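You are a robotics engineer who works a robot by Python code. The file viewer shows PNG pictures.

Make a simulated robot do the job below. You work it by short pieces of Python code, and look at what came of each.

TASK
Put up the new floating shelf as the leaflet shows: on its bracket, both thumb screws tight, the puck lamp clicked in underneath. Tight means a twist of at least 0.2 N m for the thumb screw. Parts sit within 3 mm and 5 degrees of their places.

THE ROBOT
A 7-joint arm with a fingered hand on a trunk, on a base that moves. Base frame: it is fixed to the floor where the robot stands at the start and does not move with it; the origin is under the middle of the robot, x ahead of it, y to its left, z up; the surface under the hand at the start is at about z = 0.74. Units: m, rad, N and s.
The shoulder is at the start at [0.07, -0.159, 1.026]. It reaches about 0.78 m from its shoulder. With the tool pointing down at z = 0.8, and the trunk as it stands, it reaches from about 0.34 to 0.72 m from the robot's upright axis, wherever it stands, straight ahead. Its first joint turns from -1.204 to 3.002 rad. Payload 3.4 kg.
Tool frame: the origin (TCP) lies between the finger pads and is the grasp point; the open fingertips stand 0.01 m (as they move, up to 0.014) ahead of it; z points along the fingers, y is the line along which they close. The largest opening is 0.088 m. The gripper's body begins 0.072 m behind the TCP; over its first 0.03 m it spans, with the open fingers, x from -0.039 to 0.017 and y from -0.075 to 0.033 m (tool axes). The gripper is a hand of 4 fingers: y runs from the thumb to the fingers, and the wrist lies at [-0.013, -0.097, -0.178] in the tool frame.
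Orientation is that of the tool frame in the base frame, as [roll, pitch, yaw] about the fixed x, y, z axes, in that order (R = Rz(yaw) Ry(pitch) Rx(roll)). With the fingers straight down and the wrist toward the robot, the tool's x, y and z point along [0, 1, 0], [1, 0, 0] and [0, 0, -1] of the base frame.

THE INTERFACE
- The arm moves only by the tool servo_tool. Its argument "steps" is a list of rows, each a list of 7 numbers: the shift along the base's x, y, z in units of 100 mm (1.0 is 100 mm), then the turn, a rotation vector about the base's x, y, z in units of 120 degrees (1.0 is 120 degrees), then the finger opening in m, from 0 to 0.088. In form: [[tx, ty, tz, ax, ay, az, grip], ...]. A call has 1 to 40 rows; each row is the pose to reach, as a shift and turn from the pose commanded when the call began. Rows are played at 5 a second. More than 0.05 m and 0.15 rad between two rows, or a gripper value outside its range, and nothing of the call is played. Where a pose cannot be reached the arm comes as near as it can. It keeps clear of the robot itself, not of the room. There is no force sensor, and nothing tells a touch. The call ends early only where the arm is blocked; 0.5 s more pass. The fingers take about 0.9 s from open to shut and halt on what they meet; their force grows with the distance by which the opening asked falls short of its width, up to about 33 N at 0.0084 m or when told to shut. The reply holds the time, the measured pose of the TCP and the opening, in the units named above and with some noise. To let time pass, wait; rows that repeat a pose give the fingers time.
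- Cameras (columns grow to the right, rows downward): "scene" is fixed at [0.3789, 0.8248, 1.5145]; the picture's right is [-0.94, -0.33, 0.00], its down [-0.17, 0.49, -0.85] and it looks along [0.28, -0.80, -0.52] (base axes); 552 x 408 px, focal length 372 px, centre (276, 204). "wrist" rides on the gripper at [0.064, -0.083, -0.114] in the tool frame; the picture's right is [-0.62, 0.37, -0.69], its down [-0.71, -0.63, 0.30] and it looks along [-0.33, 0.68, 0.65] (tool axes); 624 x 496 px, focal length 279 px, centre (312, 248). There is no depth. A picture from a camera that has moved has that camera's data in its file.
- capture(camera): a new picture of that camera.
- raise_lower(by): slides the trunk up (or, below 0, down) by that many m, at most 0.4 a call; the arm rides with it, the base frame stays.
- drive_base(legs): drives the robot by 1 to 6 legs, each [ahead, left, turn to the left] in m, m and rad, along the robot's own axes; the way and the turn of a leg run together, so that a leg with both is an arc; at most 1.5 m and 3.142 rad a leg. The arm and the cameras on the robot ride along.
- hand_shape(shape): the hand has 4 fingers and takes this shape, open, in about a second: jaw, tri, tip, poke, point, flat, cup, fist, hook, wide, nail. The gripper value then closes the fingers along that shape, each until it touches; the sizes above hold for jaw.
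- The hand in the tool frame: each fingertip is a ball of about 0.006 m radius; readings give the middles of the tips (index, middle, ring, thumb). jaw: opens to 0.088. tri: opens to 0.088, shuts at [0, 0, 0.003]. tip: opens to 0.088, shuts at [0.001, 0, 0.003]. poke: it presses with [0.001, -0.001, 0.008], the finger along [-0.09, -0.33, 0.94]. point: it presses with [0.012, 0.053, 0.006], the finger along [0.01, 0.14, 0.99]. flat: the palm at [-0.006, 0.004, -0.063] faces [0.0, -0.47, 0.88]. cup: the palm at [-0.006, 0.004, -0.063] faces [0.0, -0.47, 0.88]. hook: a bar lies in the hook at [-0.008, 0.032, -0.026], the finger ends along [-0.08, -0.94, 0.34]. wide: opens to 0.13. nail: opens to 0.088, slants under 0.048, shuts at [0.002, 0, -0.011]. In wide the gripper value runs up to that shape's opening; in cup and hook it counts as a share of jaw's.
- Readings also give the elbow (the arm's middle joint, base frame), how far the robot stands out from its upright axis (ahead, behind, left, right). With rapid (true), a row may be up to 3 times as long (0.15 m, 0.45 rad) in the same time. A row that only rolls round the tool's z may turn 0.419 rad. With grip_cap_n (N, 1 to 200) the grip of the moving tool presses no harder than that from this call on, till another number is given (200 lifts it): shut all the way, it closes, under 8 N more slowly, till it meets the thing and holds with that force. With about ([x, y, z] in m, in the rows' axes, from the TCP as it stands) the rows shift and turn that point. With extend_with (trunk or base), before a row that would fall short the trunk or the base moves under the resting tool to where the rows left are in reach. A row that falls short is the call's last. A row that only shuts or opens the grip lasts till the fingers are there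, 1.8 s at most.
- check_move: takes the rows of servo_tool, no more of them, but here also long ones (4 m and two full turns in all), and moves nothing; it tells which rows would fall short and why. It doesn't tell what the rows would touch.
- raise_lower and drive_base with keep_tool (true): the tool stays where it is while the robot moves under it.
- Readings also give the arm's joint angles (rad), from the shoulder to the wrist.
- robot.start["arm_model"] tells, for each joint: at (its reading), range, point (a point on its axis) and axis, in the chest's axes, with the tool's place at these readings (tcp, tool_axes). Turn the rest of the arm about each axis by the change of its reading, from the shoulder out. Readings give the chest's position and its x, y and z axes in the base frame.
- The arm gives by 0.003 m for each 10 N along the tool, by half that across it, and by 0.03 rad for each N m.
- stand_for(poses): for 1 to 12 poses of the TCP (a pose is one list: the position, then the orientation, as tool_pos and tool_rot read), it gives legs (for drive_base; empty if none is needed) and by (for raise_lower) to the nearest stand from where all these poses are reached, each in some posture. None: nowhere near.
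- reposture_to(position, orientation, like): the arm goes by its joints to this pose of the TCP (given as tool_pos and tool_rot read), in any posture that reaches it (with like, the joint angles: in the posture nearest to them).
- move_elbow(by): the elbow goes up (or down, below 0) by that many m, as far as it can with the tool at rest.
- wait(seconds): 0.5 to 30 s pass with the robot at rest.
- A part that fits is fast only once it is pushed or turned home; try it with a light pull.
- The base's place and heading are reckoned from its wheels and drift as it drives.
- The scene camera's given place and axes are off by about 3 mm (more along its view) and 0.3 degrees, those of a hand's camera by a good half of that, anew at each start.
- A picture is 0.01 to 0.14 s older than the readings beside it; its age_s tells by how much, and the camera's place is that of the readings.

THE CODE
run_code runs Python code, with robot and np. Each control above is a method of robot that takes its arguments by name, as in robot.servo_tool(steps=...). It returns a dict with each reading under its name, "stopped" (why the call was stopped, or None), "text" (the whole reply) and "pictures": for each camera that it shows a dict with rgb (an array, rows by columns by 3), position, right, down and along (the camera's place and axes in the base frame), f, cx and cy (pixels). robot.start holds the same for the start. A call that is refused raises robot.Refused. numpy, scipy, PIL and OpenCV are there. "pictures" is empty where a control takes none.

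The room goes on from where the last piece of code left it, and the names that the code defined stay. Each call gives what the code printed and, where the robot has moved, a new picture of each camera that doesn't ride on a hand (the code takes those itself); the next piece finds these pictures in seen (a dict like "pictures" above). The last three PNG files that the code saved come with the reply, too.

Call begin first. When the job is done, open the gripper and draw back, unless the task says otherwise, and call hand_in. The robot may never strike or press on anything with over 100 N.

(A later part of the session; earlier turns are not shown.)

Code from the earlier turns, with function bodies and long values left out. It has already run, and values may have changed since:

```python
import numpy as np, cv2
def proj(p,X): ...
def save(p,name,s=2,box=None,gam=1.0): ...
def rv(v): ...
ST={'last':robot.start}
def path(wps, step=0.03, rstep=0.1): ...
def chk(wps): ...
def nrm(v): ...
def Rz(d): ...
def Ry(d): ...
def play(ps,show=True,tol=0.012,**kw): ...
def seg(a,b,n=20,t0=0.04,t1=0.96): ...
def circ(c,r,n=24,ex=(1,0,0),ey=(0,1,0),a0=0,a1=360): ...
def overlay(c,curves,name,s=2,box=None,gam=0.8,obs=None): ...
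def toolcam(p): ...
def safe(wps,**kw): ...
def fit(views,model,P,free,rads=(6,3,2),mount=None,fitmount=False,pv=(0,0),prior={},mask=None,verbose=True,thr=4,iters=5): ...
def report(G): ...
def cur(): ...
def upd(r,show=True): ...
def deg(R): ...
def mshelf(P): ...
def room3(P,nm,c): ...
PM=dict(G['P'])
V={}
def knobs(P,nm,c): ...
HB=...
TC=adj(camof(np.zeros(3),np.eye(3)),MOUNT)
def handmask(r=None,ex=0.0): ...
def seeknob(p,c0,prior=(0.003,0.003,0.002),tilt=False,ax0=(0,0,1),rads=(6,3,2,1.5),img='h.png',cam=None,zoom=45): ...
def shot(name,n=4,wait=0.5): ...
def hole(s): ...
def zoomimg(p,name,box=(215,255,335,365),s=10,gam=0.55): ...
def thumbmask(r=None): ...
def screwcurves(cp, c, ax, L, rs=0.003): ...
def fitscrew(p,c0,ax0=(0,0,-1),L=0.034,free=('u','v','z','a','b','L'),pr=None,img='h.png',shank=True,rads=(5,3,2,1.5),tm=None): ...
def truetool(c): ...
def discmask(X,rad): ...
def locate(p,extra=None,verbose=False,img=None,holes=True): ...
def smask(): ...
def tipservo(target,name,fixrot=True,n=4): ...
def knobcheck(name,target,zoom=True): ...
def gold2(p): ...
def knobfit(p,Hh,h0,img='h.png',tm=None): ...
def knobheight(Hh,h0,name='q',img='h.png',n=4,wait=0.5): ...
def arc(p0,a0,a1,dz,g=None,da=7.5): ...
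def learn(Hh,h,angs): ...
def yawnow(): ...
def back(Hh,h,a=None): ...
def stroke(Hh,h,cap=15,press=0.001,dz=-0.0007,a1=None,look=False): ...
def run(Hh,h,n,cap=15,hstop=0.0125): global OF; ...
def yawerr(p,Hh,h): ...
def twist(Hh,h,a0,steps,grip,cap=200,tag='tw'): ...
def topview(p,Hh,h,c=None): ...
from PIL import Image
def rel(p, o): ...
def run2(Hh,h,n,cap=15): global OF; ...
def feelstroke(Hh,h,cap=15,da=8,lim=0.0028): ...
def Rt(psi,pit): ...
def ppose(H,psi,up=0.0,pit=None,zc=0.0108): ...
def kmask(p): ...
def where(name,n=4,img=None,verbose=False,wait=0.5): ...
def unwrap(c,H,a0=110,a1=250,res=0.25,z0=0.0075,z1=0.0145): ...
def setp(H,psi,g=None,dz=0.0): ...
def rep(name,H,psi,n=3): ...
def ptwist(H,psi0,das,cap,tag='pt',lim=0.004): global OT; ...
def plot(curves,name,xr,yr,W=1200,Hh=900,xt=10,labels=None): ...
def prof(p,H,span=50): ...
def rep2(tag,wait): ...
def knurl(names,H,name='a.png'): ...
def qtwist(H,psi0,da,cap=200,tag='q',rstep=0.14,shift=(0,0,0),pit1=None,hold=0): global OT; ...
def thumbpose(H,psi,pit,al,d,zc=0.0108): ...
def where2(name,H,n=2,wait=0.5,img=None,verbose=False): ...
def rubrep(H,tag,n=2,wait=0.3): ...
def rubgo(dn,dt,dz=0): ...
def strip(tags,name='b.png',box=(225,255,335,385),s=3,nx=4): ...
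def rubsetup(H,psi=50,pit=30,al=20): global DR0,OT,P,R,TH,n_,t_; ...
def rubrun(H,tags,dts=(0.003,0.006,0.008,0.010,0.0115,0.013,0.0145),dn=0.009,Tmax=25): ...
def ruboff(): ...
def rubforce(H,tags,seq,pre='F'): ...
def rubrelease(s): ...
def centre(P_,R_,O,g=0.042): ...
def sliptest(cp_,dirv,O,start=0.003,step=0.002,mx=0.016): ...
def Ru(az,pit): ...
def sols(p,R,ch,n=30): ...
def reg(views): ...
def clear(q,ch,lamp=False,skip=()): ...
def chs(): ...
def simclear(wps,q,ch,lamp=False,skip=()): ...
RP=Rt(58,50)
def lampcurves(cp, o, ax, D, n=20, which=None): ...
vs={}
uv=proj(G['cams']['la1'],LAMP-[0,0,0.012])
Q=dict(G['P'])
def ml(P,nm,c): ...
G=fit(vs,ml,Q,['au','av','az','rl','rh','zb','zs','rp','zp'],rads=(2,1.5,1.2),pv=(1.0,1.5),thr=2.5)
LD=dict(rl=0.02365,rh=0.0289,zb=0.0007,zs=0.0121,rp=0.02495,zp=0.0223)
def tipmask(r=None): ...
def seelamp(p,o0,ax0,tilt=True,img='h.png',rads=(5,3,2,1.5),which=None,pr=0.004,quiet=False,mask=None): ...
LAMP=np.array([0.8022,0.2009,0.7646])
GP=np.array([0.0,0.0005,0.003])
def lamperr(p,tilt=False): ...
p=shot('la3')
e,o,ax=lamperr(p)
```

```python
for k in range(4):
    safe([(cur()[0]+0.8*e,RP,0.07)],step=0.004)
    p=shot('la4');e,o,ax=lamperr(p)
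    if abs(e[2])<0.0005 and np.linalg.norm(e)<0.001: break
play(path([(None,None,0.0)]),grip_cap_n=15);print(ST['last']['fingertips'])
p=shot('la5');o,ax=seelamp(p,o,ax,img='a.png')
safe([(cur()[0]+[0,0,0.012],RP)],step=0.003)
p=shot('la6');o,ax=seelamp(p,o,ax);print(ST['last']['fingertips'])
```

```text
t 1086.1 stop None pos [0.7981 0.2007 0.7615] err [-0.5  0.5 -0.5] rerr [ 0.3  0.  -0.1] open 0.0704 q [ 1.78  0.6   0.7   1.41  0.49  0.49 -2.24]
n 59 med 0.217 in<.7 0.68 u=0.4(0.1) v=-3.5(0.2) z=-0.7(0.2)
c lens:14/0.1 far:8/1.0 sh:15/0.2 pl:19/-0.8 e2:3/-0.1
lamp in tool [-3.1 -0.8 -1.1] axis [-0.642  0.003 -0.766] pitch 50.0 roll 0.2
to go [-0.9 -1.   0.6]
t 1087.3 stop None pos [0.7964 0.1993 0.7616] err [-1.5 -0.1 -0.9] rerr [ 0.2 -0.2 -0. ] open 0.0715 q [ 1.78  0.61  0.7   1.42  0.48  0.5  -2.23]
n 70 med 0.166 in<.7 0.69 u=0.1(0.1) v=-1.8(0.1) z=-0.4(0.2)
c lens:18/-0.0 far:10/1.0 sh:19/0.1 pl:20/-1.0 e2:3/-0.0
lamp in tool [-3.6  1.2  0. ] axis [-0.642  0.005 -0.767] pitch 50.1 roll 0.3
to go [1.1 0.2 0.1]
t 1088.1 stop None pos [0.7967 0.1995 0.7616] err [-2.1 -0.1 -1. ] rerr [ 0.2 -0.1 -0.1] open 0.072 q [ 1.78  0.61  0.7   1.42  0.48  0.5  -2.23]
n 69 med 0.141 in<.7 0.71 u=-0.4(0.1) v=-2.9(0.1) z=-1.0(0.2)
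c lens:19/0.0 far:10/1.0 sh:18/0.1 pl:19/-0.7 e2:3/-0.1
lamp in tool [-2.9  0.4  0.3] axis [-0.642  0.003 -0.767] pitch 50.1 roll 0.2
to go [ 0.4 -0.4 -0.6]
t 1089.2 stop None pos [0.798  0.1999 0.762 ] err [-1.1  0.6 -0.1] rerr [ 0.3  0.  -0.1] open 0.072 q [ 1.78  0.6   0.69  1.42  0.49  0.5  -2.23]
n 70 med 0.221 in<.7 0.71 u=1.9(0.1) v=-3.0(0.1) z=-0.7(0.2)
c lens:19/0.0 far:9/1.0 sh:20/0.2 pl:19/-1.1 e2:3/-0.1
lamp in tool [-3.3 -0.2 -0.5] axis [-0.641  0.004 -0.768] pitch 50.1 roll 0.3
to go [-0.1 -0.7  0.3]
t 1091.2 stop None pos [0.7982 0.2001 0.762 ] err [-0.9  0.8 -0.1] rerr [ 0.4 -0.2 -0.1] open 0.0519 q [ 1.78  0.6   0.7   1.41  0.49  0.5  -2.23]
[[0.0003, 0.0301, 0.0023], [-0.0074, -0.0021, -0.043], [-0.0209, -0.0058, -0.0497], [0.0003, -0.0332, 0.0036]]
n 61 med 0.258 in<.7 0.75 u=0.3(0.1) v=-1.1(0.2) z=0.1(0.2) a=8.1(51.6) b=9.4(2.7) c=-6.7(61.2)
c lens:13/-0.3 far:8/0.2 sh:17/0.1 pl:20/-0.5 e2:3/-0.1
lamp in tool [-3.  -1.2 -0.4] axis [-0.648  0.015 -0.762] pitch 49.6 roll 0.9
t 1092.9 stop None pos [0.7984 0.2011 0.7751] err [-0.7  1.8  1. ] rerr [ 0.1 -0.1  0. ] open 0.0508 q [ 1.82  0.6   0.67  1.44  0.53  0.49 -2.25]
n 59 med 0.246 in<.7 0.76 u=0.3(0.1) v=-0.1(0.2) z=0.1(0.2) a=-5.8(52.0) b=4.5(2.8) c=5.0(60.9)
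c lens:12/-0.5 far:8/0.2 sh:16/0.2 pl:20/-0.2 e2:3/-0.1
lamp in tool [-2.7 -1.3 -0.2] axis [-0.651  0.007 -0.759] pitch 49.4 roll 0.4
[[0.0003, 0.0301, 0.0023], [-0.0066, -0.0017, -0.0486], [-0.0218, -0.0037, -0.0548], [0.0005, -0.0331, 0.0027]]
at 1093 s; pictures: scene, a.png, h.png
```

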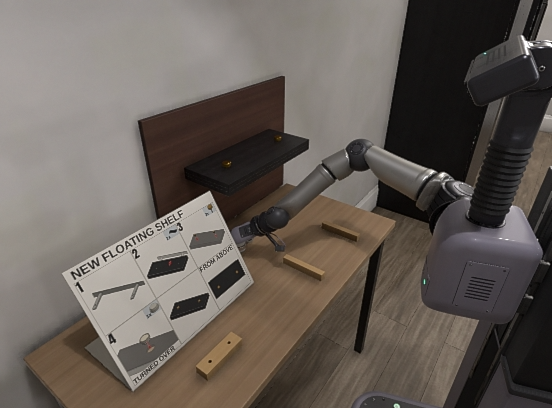

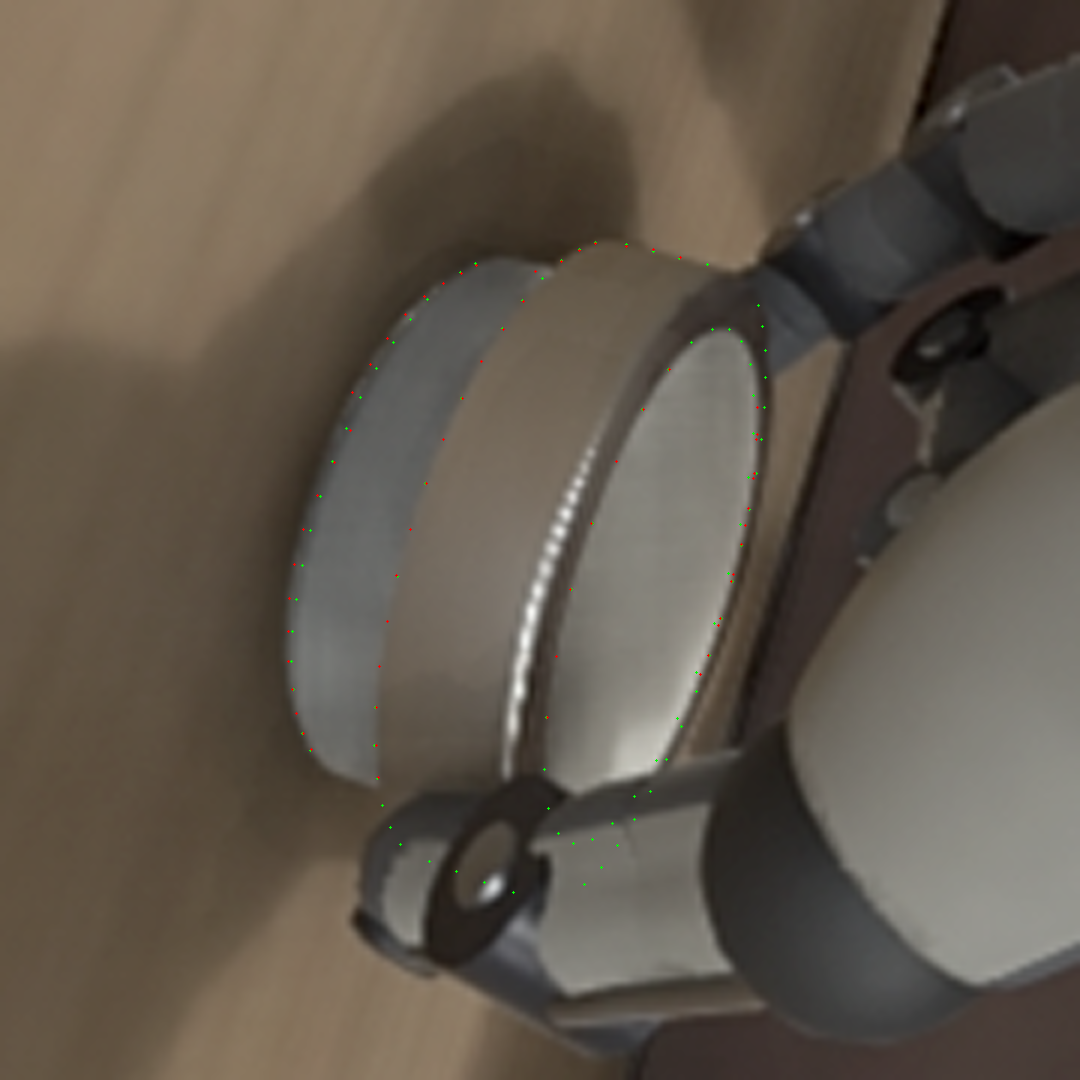

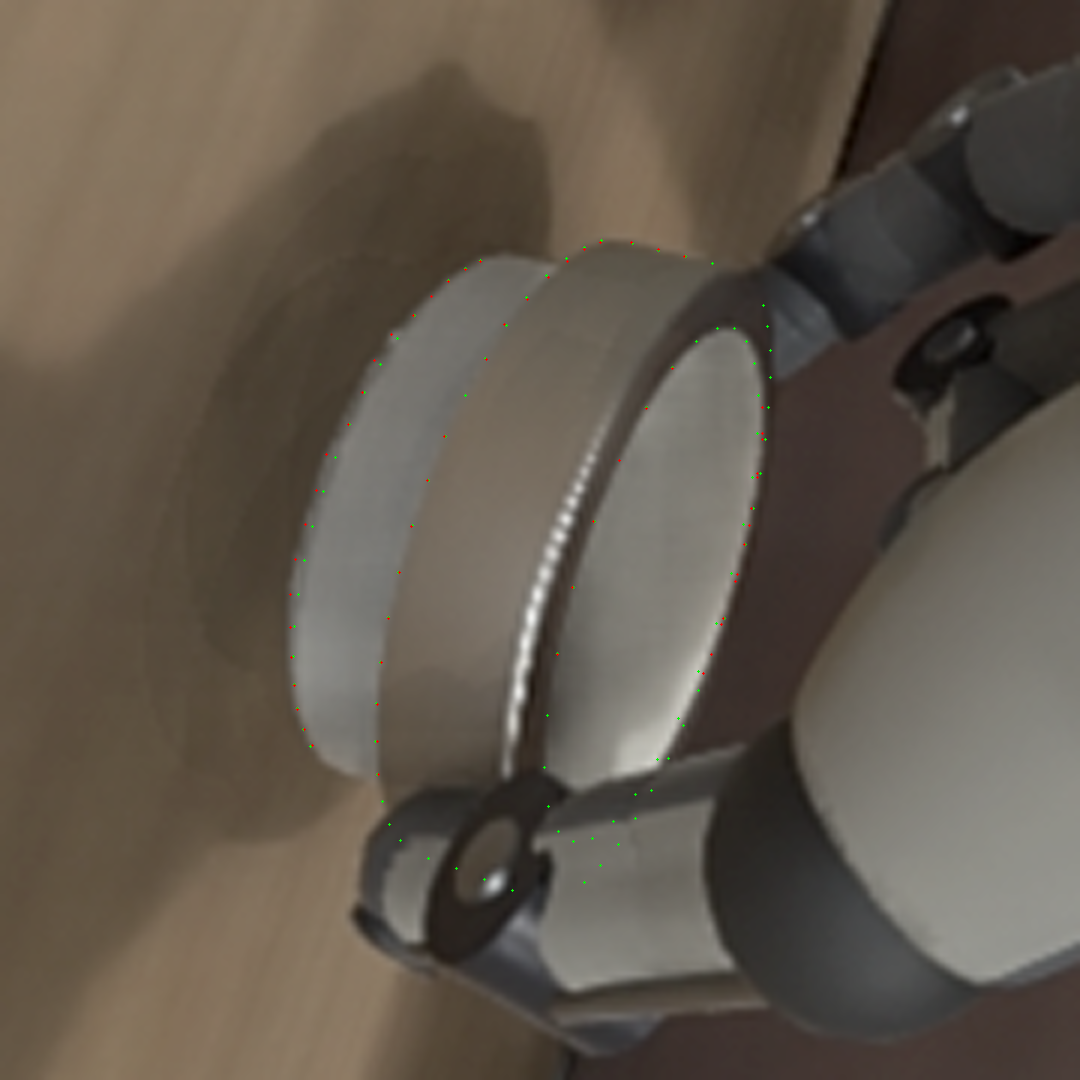

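```python
P0=cur()[0]+[-0.01,-0.01,0.010]
safe([(P0,RP),(P0,Rt(58,75))],step=0.005,rstep=0.08)
upd(robot.wait(seconds=3),False)
p=shot('la7');o,ax=seelamp(p,o,ax,img='a.png')
safe([(P0,RP)],rstep=0.08)
play(path([(None,None,0.0)]),grip_cap_n=26);upd(robot.wait(seconds=2),False)
p=shot('la8');o,ax=seelamp(p,o,ax);print(ST['last']['fingertips'])
```

```text
t 1096.6 stop None pos [0.7882 0.1904 0.7839] err [-0.9  1.1 -0.2] rerr [-0.2 -0.1  0. ] open 0.0507 q [ 2.02  0.16 -0.11  1.25  1.23 -0.37 -2.03]
n 62 med 0.222 in<.7 0.76 u=0.3(0.1) v=0.0(0.2) z=0.4(0.2) a=-4.0(52.1) b=-2.7(2.4) c=3.4(60.8)
c lens:13/-0.3 far:9/0.1 sh:16/0.2 pl:20/-0.4 e2:4/-0.1
lamp in tool [-2.3 -1.3  0.2] axis [-0.649  0.002 -0.76 ] pitch 49.5 roll 0.1
t 1101.9 stop None pos [0.7871 0.1901 0.7831] err [-2.   0.8 -1. ] rerr [-0.1  0.1  0. ] open 0.0507 q [ 1.85  0.67  0.7   1.52  0.53  0.54 -2.31]
t 1102.8 stop None pos [0.787  0.1901 0.783 ] err [-2.1  0.8 -1.1] rerr [-0.1  0.1  0. ] open 0.0438 q [ 1.85  0.67  0.7   1.52  0.53  0.54 -2.31]
n 61 med 0.195 in<.7 0.77 u=-0.5(0.1) v=0.4(0.2) z=0.3(0.2) a=-4.2(51.6) b=-12.7(2.6) c=3.5(61.2)
c lens:13/-0.1 far:7/0.2 sh:17/0.2 pl:20/-0.3 e2:4/-0.1
lamp in tool [-2.8 -0.9  0.4] axis [-0.64  -0.003 -0.769] pitch 50.2 roll -0.2
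[[-0.0012, 0.0299, 0.0032], [-0.0066, -0.0017, -0.0486], [-0.0218, -0.0037, -0.0548], [-0.0007, -0.0324, 0.0027]]
at 1105 s; pictures: scene, a.png, h.png
```

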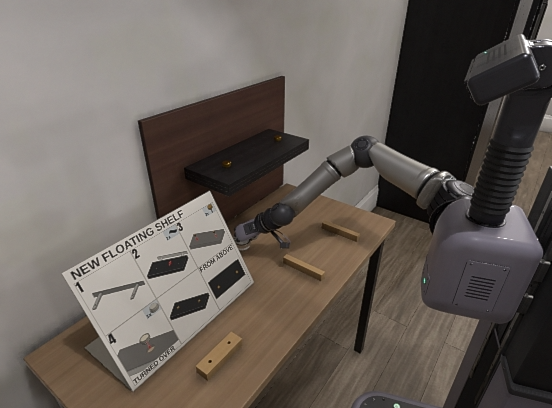

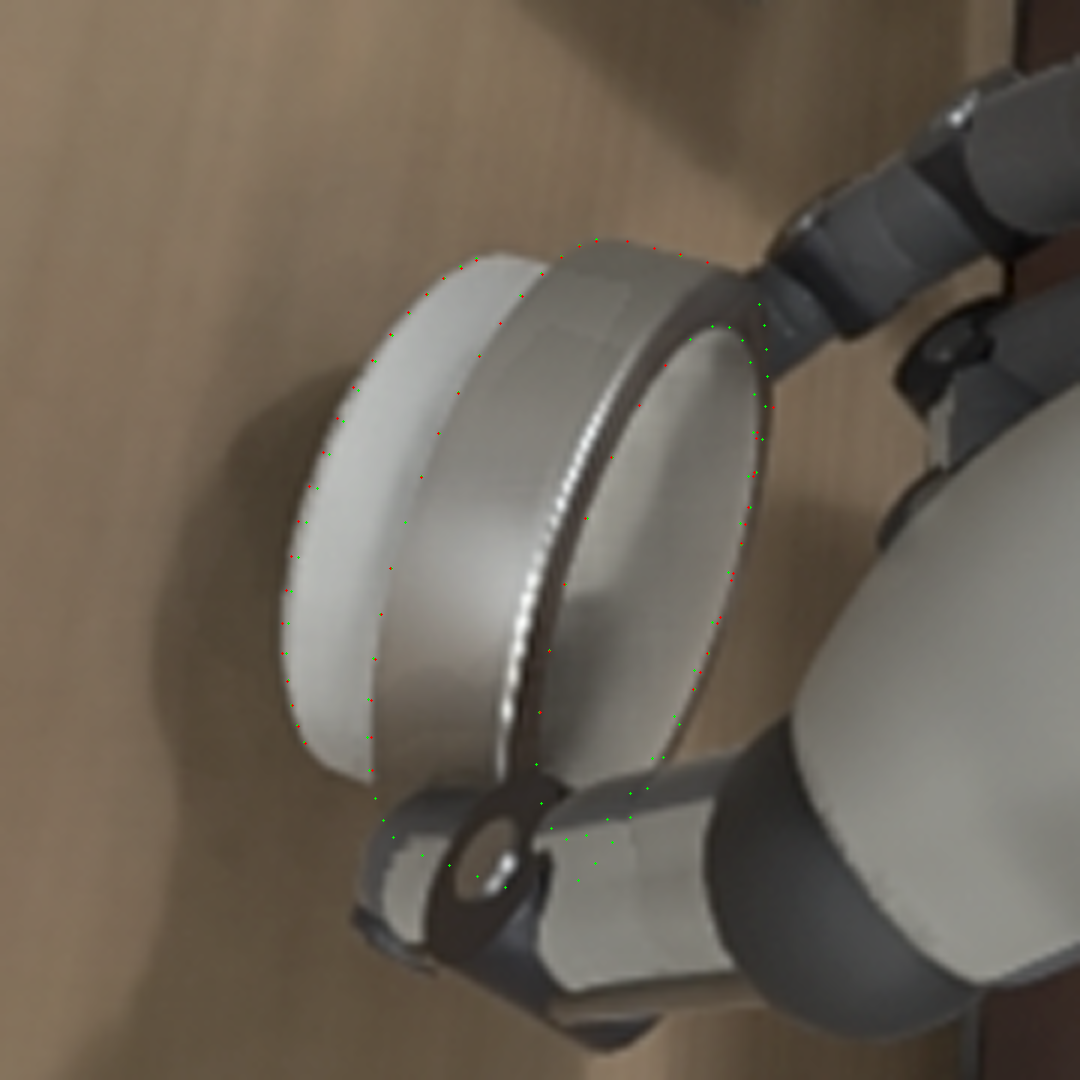

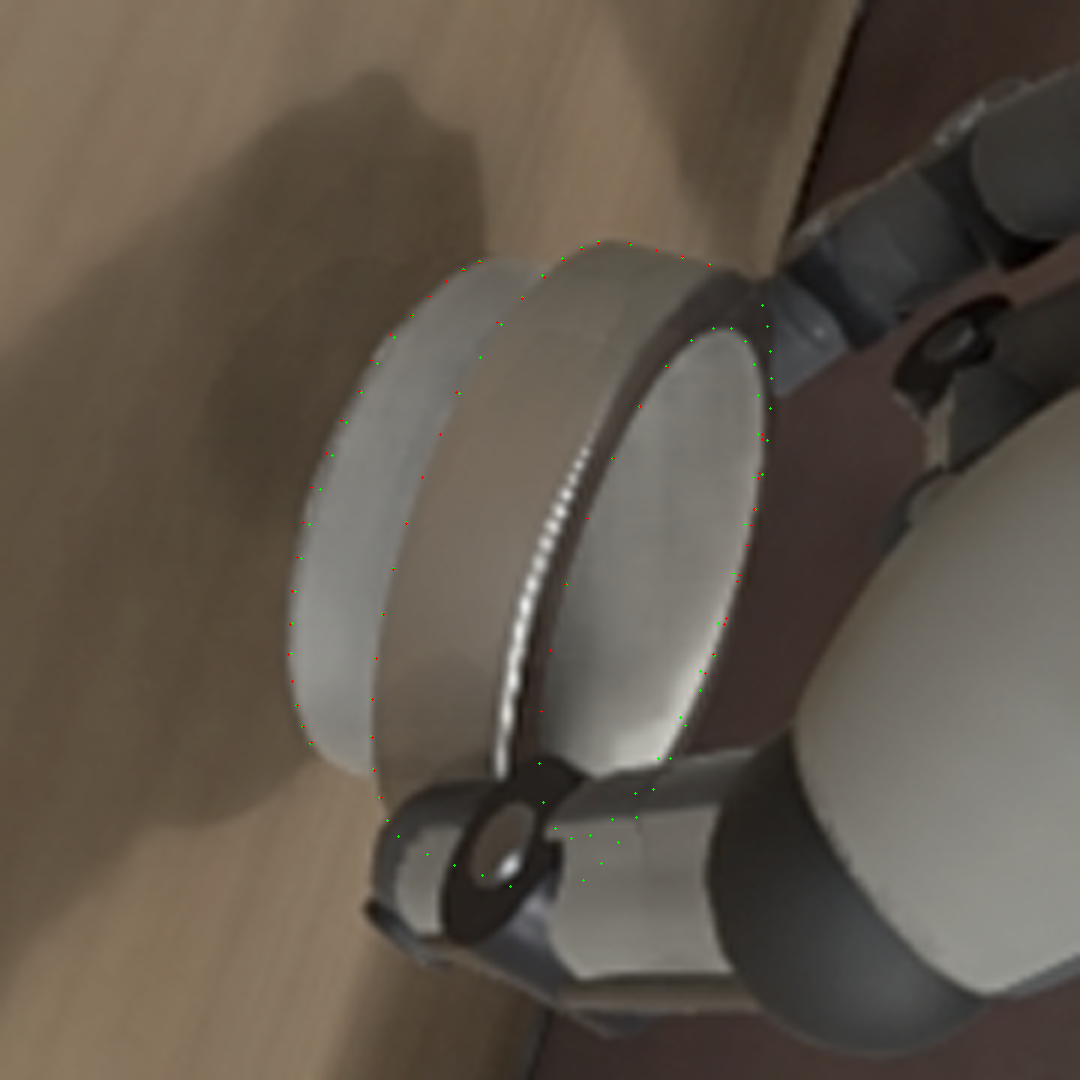

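```python
play(path([(None,None,0.0)]),grip_cap_n=18)
LO,LA=o.copy(),ax.copy()
HA=np.array([0,0.6,0.8])
def pitchto(R_,pitch,az=None):
    a=R_@HA;az0=np.degrees(np.arctan2(a[1],a[0]));p0=np.degrees(np.arcsin(a[2]));az=az0 if az is None else az
    return Rz(az)@Ry(-(pitch-p0))@Rz(-az0)@R_
RI=Ru(60,50)
R1=pitchto(RP,-10,15);R9=pitchto(RI,0,12)
PF=np.array([0.78,0.07,0.87])
rolls=[]
for k in range(1,7):
    a=R1@HA;Rk=rv(a*np.radians(30*k))@R1;rolls.append(pitchto(Rk,-10+10*k/6,15-3*k/6))
print(deg(rolls[-1]@R9.T),[r_[:,0].round(2).tolist() for r_ in rolls])
wps=[cur(),((0.775,0.15,0.81),RP),(PF-[0,0,0.02],R1)]+[(PF,r_) for r_ in rolls]+[(np.array([0.82,0.05,0.92]),pitchto(RI,20)),(np.array([0.8453,0.05,0.945]),RI),(np.array([0.8453,0.05,0.978]),RI)]
q=np.array(ST['last']['joint angles']);ch=chs();print(ch[0])
simclear(wps,q,ch,lamp=True);print(chk(wps[1:]))
```

```text
t 1106.1 stop None pos [0.7869 0.1901 0.7831] err [-2.2  0.9 -1. ] rerr [-0.1  0.1  0. ] open 0.0441 q [ 1.85  0.67  0.7   1.52  0.53  0.54 -2.31]
[-0.  0. -0.] [[-0.29, 0.87, -0.41], [-0.23, 0.97, 0.1], [-0.14, 0.8, 0.58], [-0.04, 0.41, 0.91], [0.05, -0.09, 0.99], [0.12, -0.57, 0.81]]
[0.1092 0.1776 1.0591]
[0.775 0.15  0.81 ] [ 1.98  0.82  0.64  1.67  0.53  0.54 -2.37] 0.0 (np.float64(0.022), 'lamp', 'table') el [ 0.48 -0.06  1.12]
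[0.78 0.07 0.85] [ 1.77  1.24  0.84  1.85 -0.45  0.73 -1.9 ] 0.0 (np.float64(0.045), 'lamp', 'table') el [ 0.42 -0.15  1.06]
[0.78 0.07 0.87] [ 1.74  1.32  0.96  1.86 -0.44  0.68 -1.46] 0.0 (np.float64(0.046), 'h5', 'shelf') el [ 0.41 -0.17  1.06]
[0.78 0.07 0.87] [ 1.63  1.35  1.05  1.83 -0.53  0.67 -0.88] 0.0 (np.float64(0.044), 'h5', 'shelf') el [ 0.4  -0.17  1.05]
[0.78 0.07 0.87] [ 1.52  1.36  1.12  1.8  -0.65  0.68 -0.27] 0.0 (np.float64(0.048), 'h5', 'shelf') el [ 0.4  -0.17  1.04]
[0.78 0.07 0.87] [ 1.41  1.34  1.18  1.76 -0.74  0.73  0.34] 0.0 (np.float64(0.062), 'h2', 'shelf') el [ 0.4  -0.17  1.03]
[0.78 0.07 0.87] [ 1.31  1.3   1.23  1.72 -0.81  0.8   0.92] 0.0 (np.float64(0.074), 'h8', 'table') el [ 0.41 -0.16  1.02]
[0.78 0.07 0.87] [ 1.22  1.25  1.29  1.7  -0.84  0.86  1.45] 0.0 (np.float64(0.057), 'h8', 'table') el [ 0.41 -0.15  1.01]
[0.82 0.05 0.92] [ 1.19  1.09  1.32  1.35 -1.12  1.06  1.76] 0.0 (np.float64(0.037), 'lamp', 'shelf') el [ 0.44 -0.12  1.  ]
[0.845 0.05  0.945] [ 1.14  0.79  1.33  0.81 -1.27  1.27  2.04] 0.0 (np.float64(0.012), 'lamp', 'shelf') el [ 0.47 -0.05  0.96]
[0.845 0.05  0.978] [ 1.21  0.88  1.34  0.97 -1.26  1.23  1.97] 0.0 (np.float64(-0.021), 'lamp', 'shelf') el [ 0.47 -0.07  0.98]
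would fall short: row 10, 11 (row 10: joint 7 at its end (1 is at the shoulder); short by 0.027 m and 0.314 rad; another posture of the arm reaches the last pose; with extend_with the robot looks for a place from which the rows are in reach)
fingertips at the last pose, as now bent (base frame): [[0.845, -0.215, 0.983], [0.804, -0.21, 0.936], [0.808, -0.204, 0.922], [0.805, -0.168, 0.978]]
at 1106 s; pictures: scene
```

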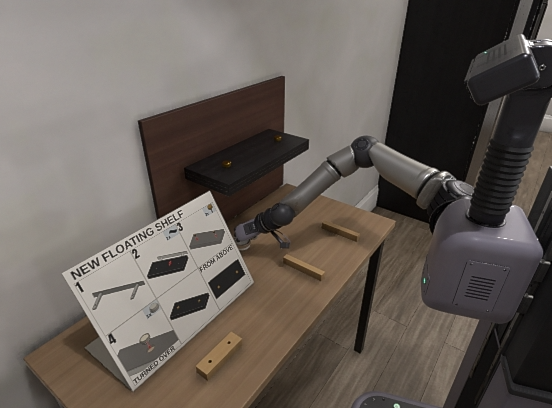

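```python
safe(wps[1:3],step=0.02,rstep=0.08)
safe(wps[3:6],step=0.02,rstep=0.09)
p=shot('fl1');o,ax=seelamp(p,LO,LA,img='a.png');print(ST['last']['fingertips'])
```

```text
t 1108.9 stop None pos [0.7755 0.0721 0.8488] err [-4.5  2.1 -1.2] rerr [0.2 0.  0.1] open 0.0457 q [ 1.76  1.25  0.85  1.85 -0.46  0.74 -1.91]
t 1113.1 stop None pos [0.7792 0.0721 0.87  ] err [-0.8  2.1 -0. ] rerr [ 0. -0. -0.] open 0.0457 q [ 1.57  1.36  1.09  1.8  -0.63  0.68 -0.27]
n 62 med 0.262 in<.7 0.73 u=0.5(0.1) v=-0.1(0.2) z=-0.5(0.2) a=15.5(51.0) b=-8.3(2.5) c=-12.9(61.7)
c lens:13/-0.2 far:8/0.1 sh:17/0.3 pl:20/-0.7 e2:4/-0.1
lamp in tool [-2.3 -1.1 -0.1] axis [-0.633  0.017 -0.774] pitch 50.7 roll 1.0
[[-0.0012, 0.0298, 0.0031], [-0.0066, -0.0017, -0.0486], [-0.0218, -0.0037, -0.0548], [0.0, -0.0323, 0.002]]
at 1114 s; pictures: scene, a.png
```

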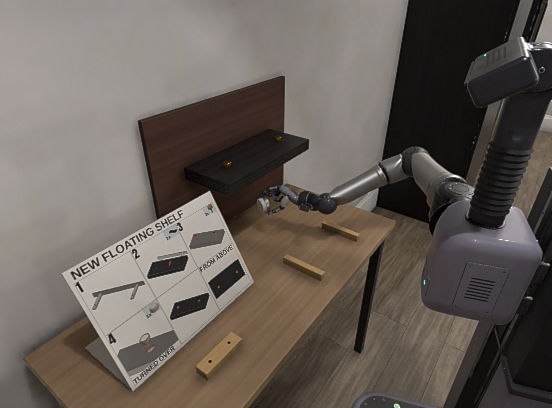

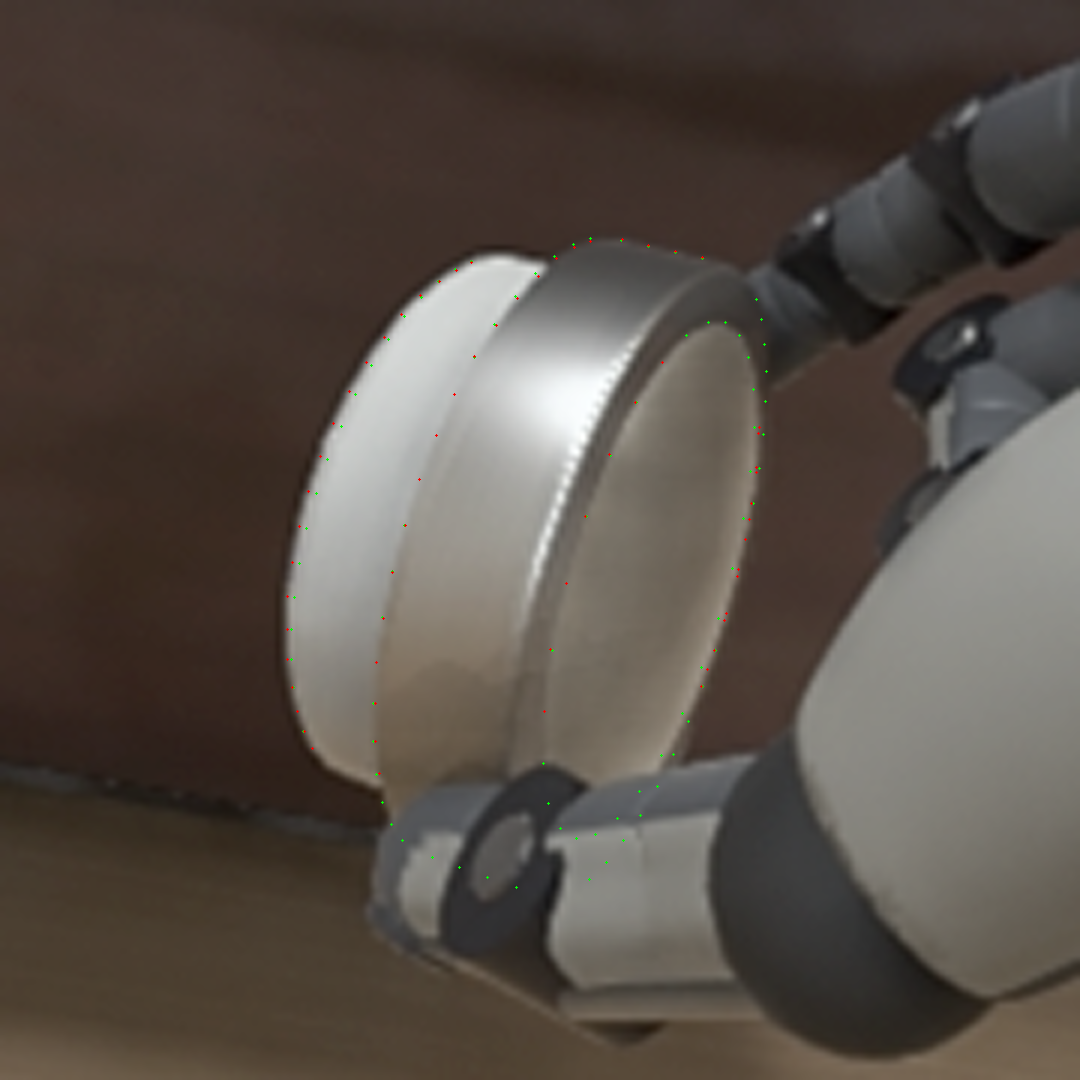

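```python
safe(wps[6:9],step=0.02,rstep=0.09)
safe([wps[9],(np.array([0.8453,0.05,0.938]),RI)],step=0.012,rstep=0.07)
p=shot('in0',n=8);o,ax=seelamp(p,LO,LA,img='a.png');print(ST['last']['fingertips'])
save(p,'b.png',2,None,0.55)
```

```text
t 1117.7 stop None pos [0.7789 0.0716 0.8701] err [-1.1  1.6  0.1] rerr [-0.  -0.1 -0.2] open 0.0457 q [ 1.3   1.25  1.2   1.71 -0.81  0.87  1.45]
t 1120.4 stop None pos [0.8453 0.0506 0.9382] err [0.  0.6 0.2] rerr [0.1 0.2 0.1] open 0.0457 q [ 1.16  0.78  1.28  0.8  -1.23  1.28  2.06]
n 62 med 0.36 in<.7 0.77 u=0.6(0.1) v=-0.2(0.2) z=-0.7(0.2) a=11.2(51.3) b=3.1(2.5) c=-9.3(61.4)
c lens:13/-0.4 far:8/0.1 sh:17/0.4 pl:20/-0.5 e2:4/-0.1
lamp in tool [-2.2 -1.1 -0.3] axis [-0.642  0.011 -0.767] pitch 50.1 roll 0.6
[[-0.0013, 0.0299, 0.0034], [-0.0066, -0.0017, -0.0486], [-0.0218, -0.0037, -0.0548], [0.0, -0.0323, 0.002]]
at 1121 s; pictures: scene, a.png, b.png
```

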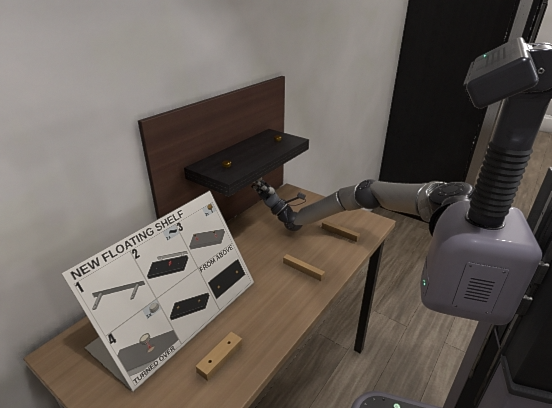

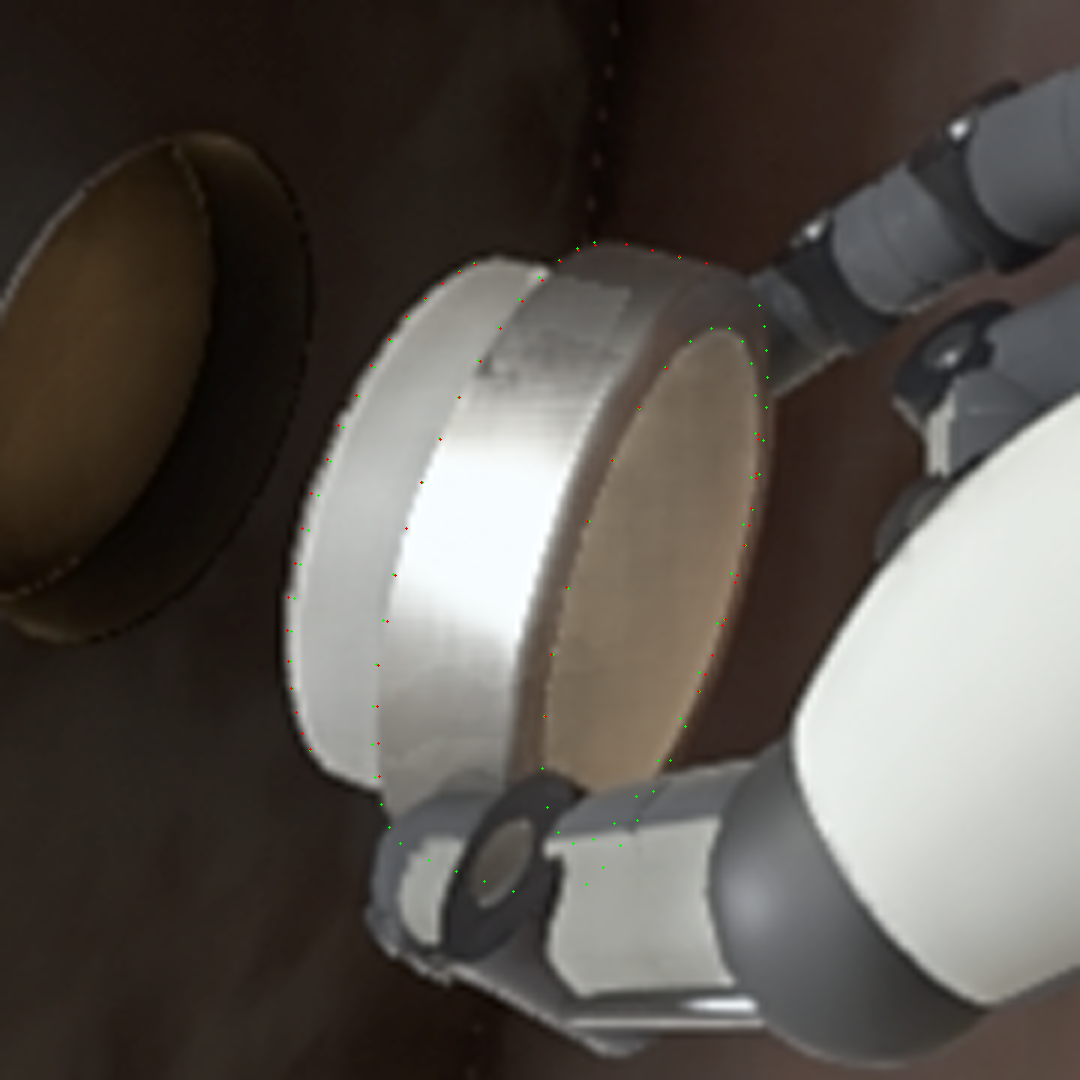

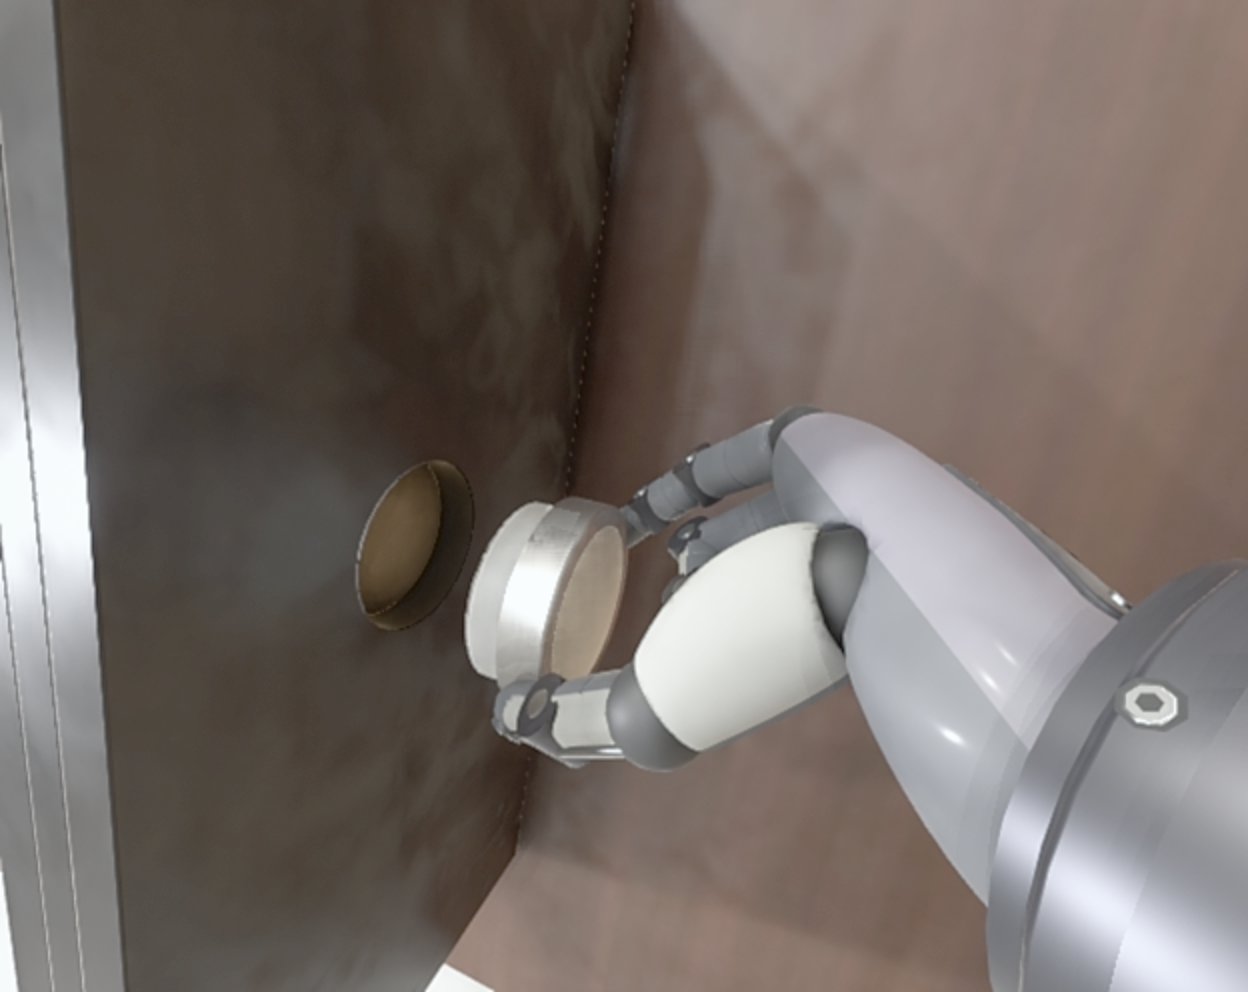

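```python
POK=np.array([0.8453,0.0500,0.9906]);print(mshelf(PM))
POK=mshelf(PM)[0]+mshelf(PM)[1]@np.array([-0.01,0,-0.019]);print(POK)
def lampmask(o,ax):
    ex=nrm(np.cross(ax,[0,1,0]));ey=np.cross(ax,ex)
    X=np.vstack([circ(o,0.030,24,ex,ey)[0],circ(o-ax*0.012,0.030,24,ex,ey)[0]]);m=np.zeros((496,624),np.uint8)
    cv2.fillConvexPoly(m,cv2.convexHull(proj(TC,X).astype(np.int32)),1)
    X=np.vstack([circ(o-ax*0.012,0.026,24,ex,ey)[0],circ(o-ax*0.0245,0.026,24,ex,ey)[0]])
    cv2.fillConvexPoly(m,cv2.convexHull(proj(TC,X).astype(np.int32)),1)
    return cv2.dilate(m,np.ones((5,5),np.uint8))>0
def under(name,n=8,img='h.png',verbose=True,o=None,ax=None,wait=0.5):
    p=shot(name,n=n,wait=wait);q_=dict(p);q_['rgb']=(255*(p['rgb']/255.)**0.55).astype(np.uint8);q_.pop('f32',None)
    q_['mask']=p['hm']|tipmask()|lampmask(LO if o is None else o,LA if ax is None else ax)
    def m(P,nm,c):
        M=room3(P,nm,c);return {k:v for k,v in M.items() if k in('sFP','sLP','sRP','sFT','skN','skF','pL','pR','sFL')}
    G=fit({'g':q_},m,PM,[],rads=(4,2.5,1.5),pv=(1.5,1.5),thr=2.0,verbose=False);c=G['cams']['g']
    if verbose: report(G);print(np.round(G['DW'],1),np.round(G['sd'],2))
    if img: overlay(c,m(PM,'g',p),img,2,None,1.0,G['obs']['g'])
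    p['c']=c;p['true']=truetool(c);return (p,)+p['true']
LO,LA=o.copy(),ax.copy()
p,t,Rr=under('in1');o,ax=seelamp(p,LO,LA,img=None);LO,LA=o.copy(),ax.copy()
def plugerr(t,Rr,o,ax):
    top=t+Rr@(o-ax*0.024);a=-Rr@ax;print('plug top rel pocket',np.round((top-POK)*1e3,1),'lean',np.round(np.degrees(a[:2]),1));return top,a
def aim(t,Rr,o,ax,dz,fix=True):
    top,a=plugerr(t,Rr,o,ax);D=rv(np.cross(a,[0,0,1])) if fix else np.eye(3);pc,Rc=cur();return (POK+[0,0,dz]+D@(pc-top),D@Rc)
w=aim(t,Rr,o,ax,-0.012);safe([w],step=0.006)
p,t,Rr=under('in2');o,ax=seelamp(p,LO,LA,img='a.png');w=aim(t,Rr,o,ax,-0.004)
```

```text
(array([0.8552, 0.05  , 1.0096]), array([[ 1.    , -0.0001, -0.0043],
       [ 0.0001,  1.    , -0.0005],
       [ 0.0043,  0.0005,  1.    ]]))
[0.8453 0.05   0.9906]
g pL:1/-0.1 sFP:9/-0.0 sFT:1/2.5 sLP:6/0.2 skN:14/0.5 skF:13/0.2
[[ 1.7  1.7  0.4 -2.8 -0.2  2.4]] [0.09 0.16 0.28 0.67 1.32 0.63]
n 62 med 0.372 in<.7 0.77 u=0.0(0.1) v=-0.0(0.2) z=-0.0(0.2) a=-0.0(51.4) b=-0.0(2.7) c=0.0(61.4)
c lens:13/-0.4 far:8/0.1 sh:17/0.4 pl:20/-0.5 e2:4/-0.1
lamp in tool [-2.2 -1.1 -0.3] axis [-0.642  0.011 -0.767] pitch 50.1 roll 0.6
plug top rel pocket [  1.8   5.1 -29.6] lean [-0.3  0.4]
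t 1122.6 stop None pos [0.8415 0.047  0.9545] err [-2.   2.  -1.1] rerr [-0.2  0.   0. ] open 0.0457 q [ 1.2   0.85  1.27  0.91 -1.23  1.27  2.02]
g sFP:1/0.1 sFT:14/-0.0 sLP:5/-0.0 skN:14/0.0
[[2.6 0.3 0.5 0.1 0.7 0.9]] [0.14 0.16 0.17 0.77 1.24 0.61]
n 59 med 0.317 in<.7 0.81 u=-0.0(0.1) v=0.0(0.2) z=0.1(0.2) a=-1.7(51.5) b=1.0(2.7) c=1.4(61.3)
c lens:13/-0.3 far:8/0.1 sh:14/0.4 pl:20/-0.3 e2:4/-0.0
lamp in tool [-2.3 -1.1 -0.2] axis [-0.643  0.009 -0.766] pitch 50.0 roll 0.5
plug top rel pocket [ -1.8  -1.  -13.3] lean [-0.2  0.2]
at 1123 s; pictures: scene, h.png, a.png
```

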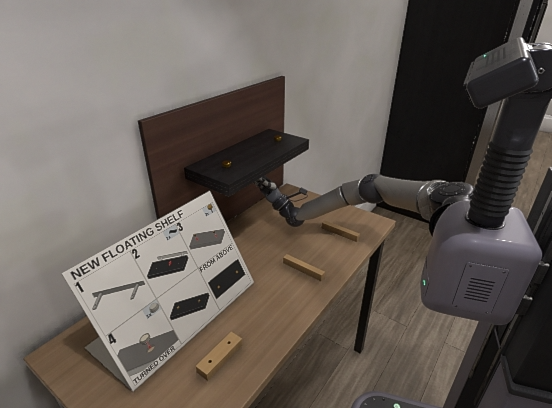

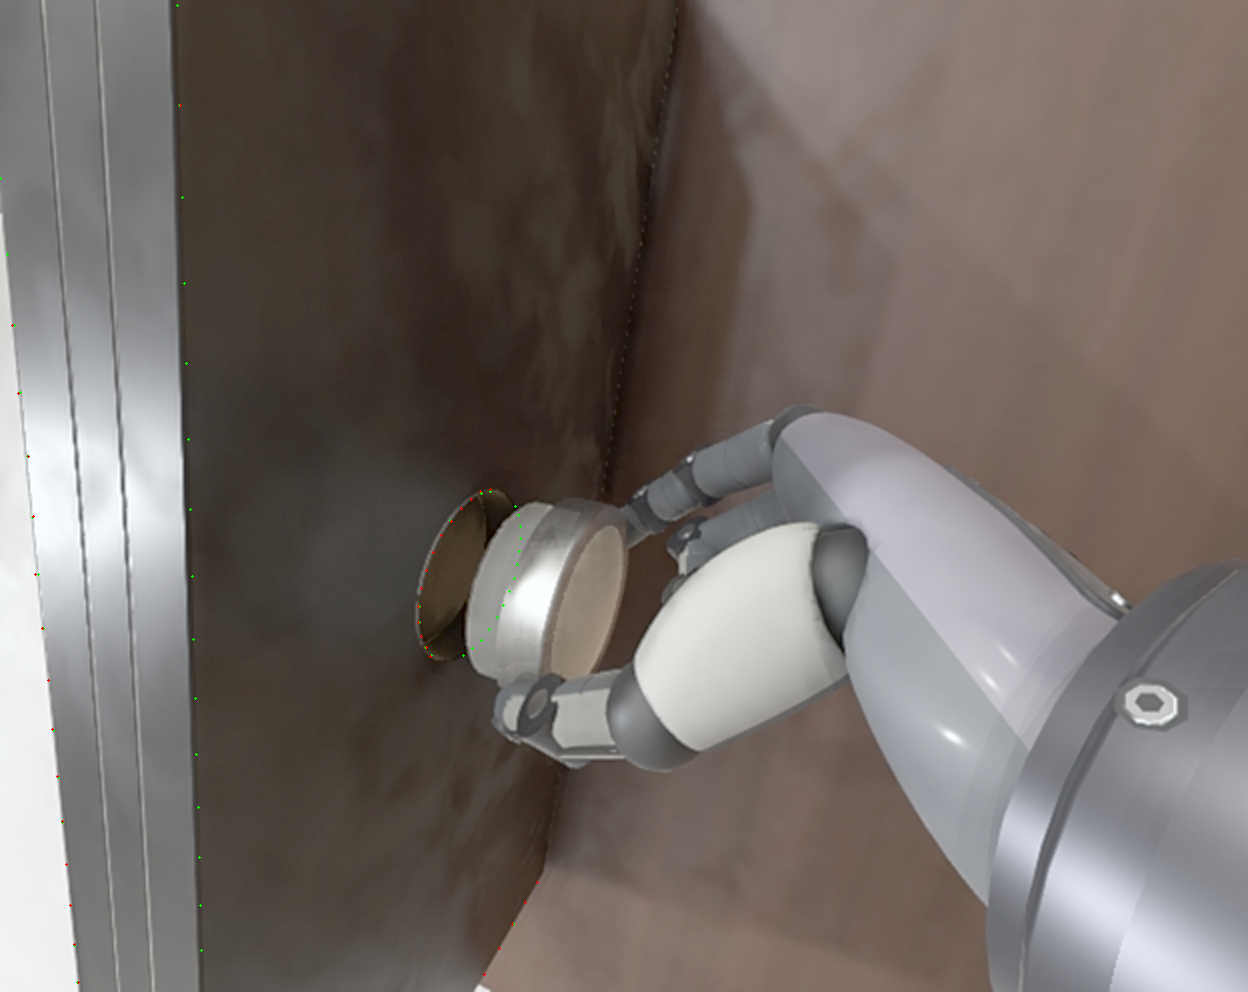

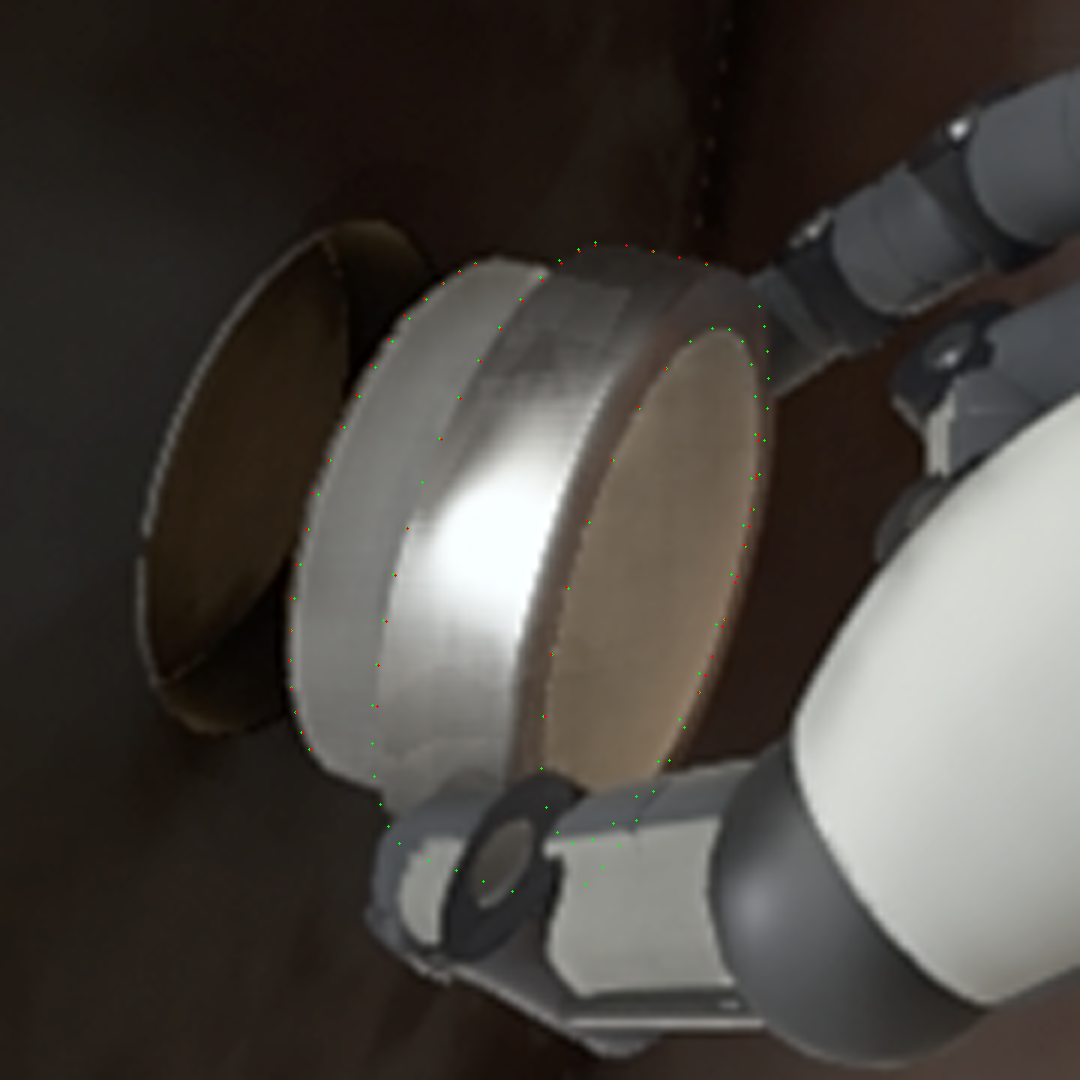

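```python
p=V['in2'];c=p['c']
def mm(P,c): return {k:v for k,v in room3(P,'g',c).items() if k in('sFP','sLP','sFT','skN','skF','sBP')}
def ov(c,box,s,gam=1.0):
    overlay(c,mm(PM,c),'tmp.png',s,box,gam);return np.array(Image.open('tmp.png').convert('RGB'))
a=np.hstack([ov(V['in2']['c'],(0,270,110,330),6),ov(V['in1']['c'],(0,270,110,330),6)])
b=np.hstack([ov(V['in2']['c'],(165,225,275,340),6,0.8),ov(V['in1']['c'],(150,215,260,330),6,0.8)])
Image.fromarray(np.vstack([a,b])).save('a.png')
import os;os.remove('tmp.png')
row=V['in2']['rgb'][290:296,:110].astype(float).mean((0,2));print(row.round().astype(int)[8:24],row.round().astype(int)[86:102])
```

```text
[236 234 233 232 231 231 230 229 229 230 221 154 189 191 187 186] [129 127 126 124 120 120 109  49  11  13  17  19  18  18  17  16]
at 1123 s; pictures: a.png
```

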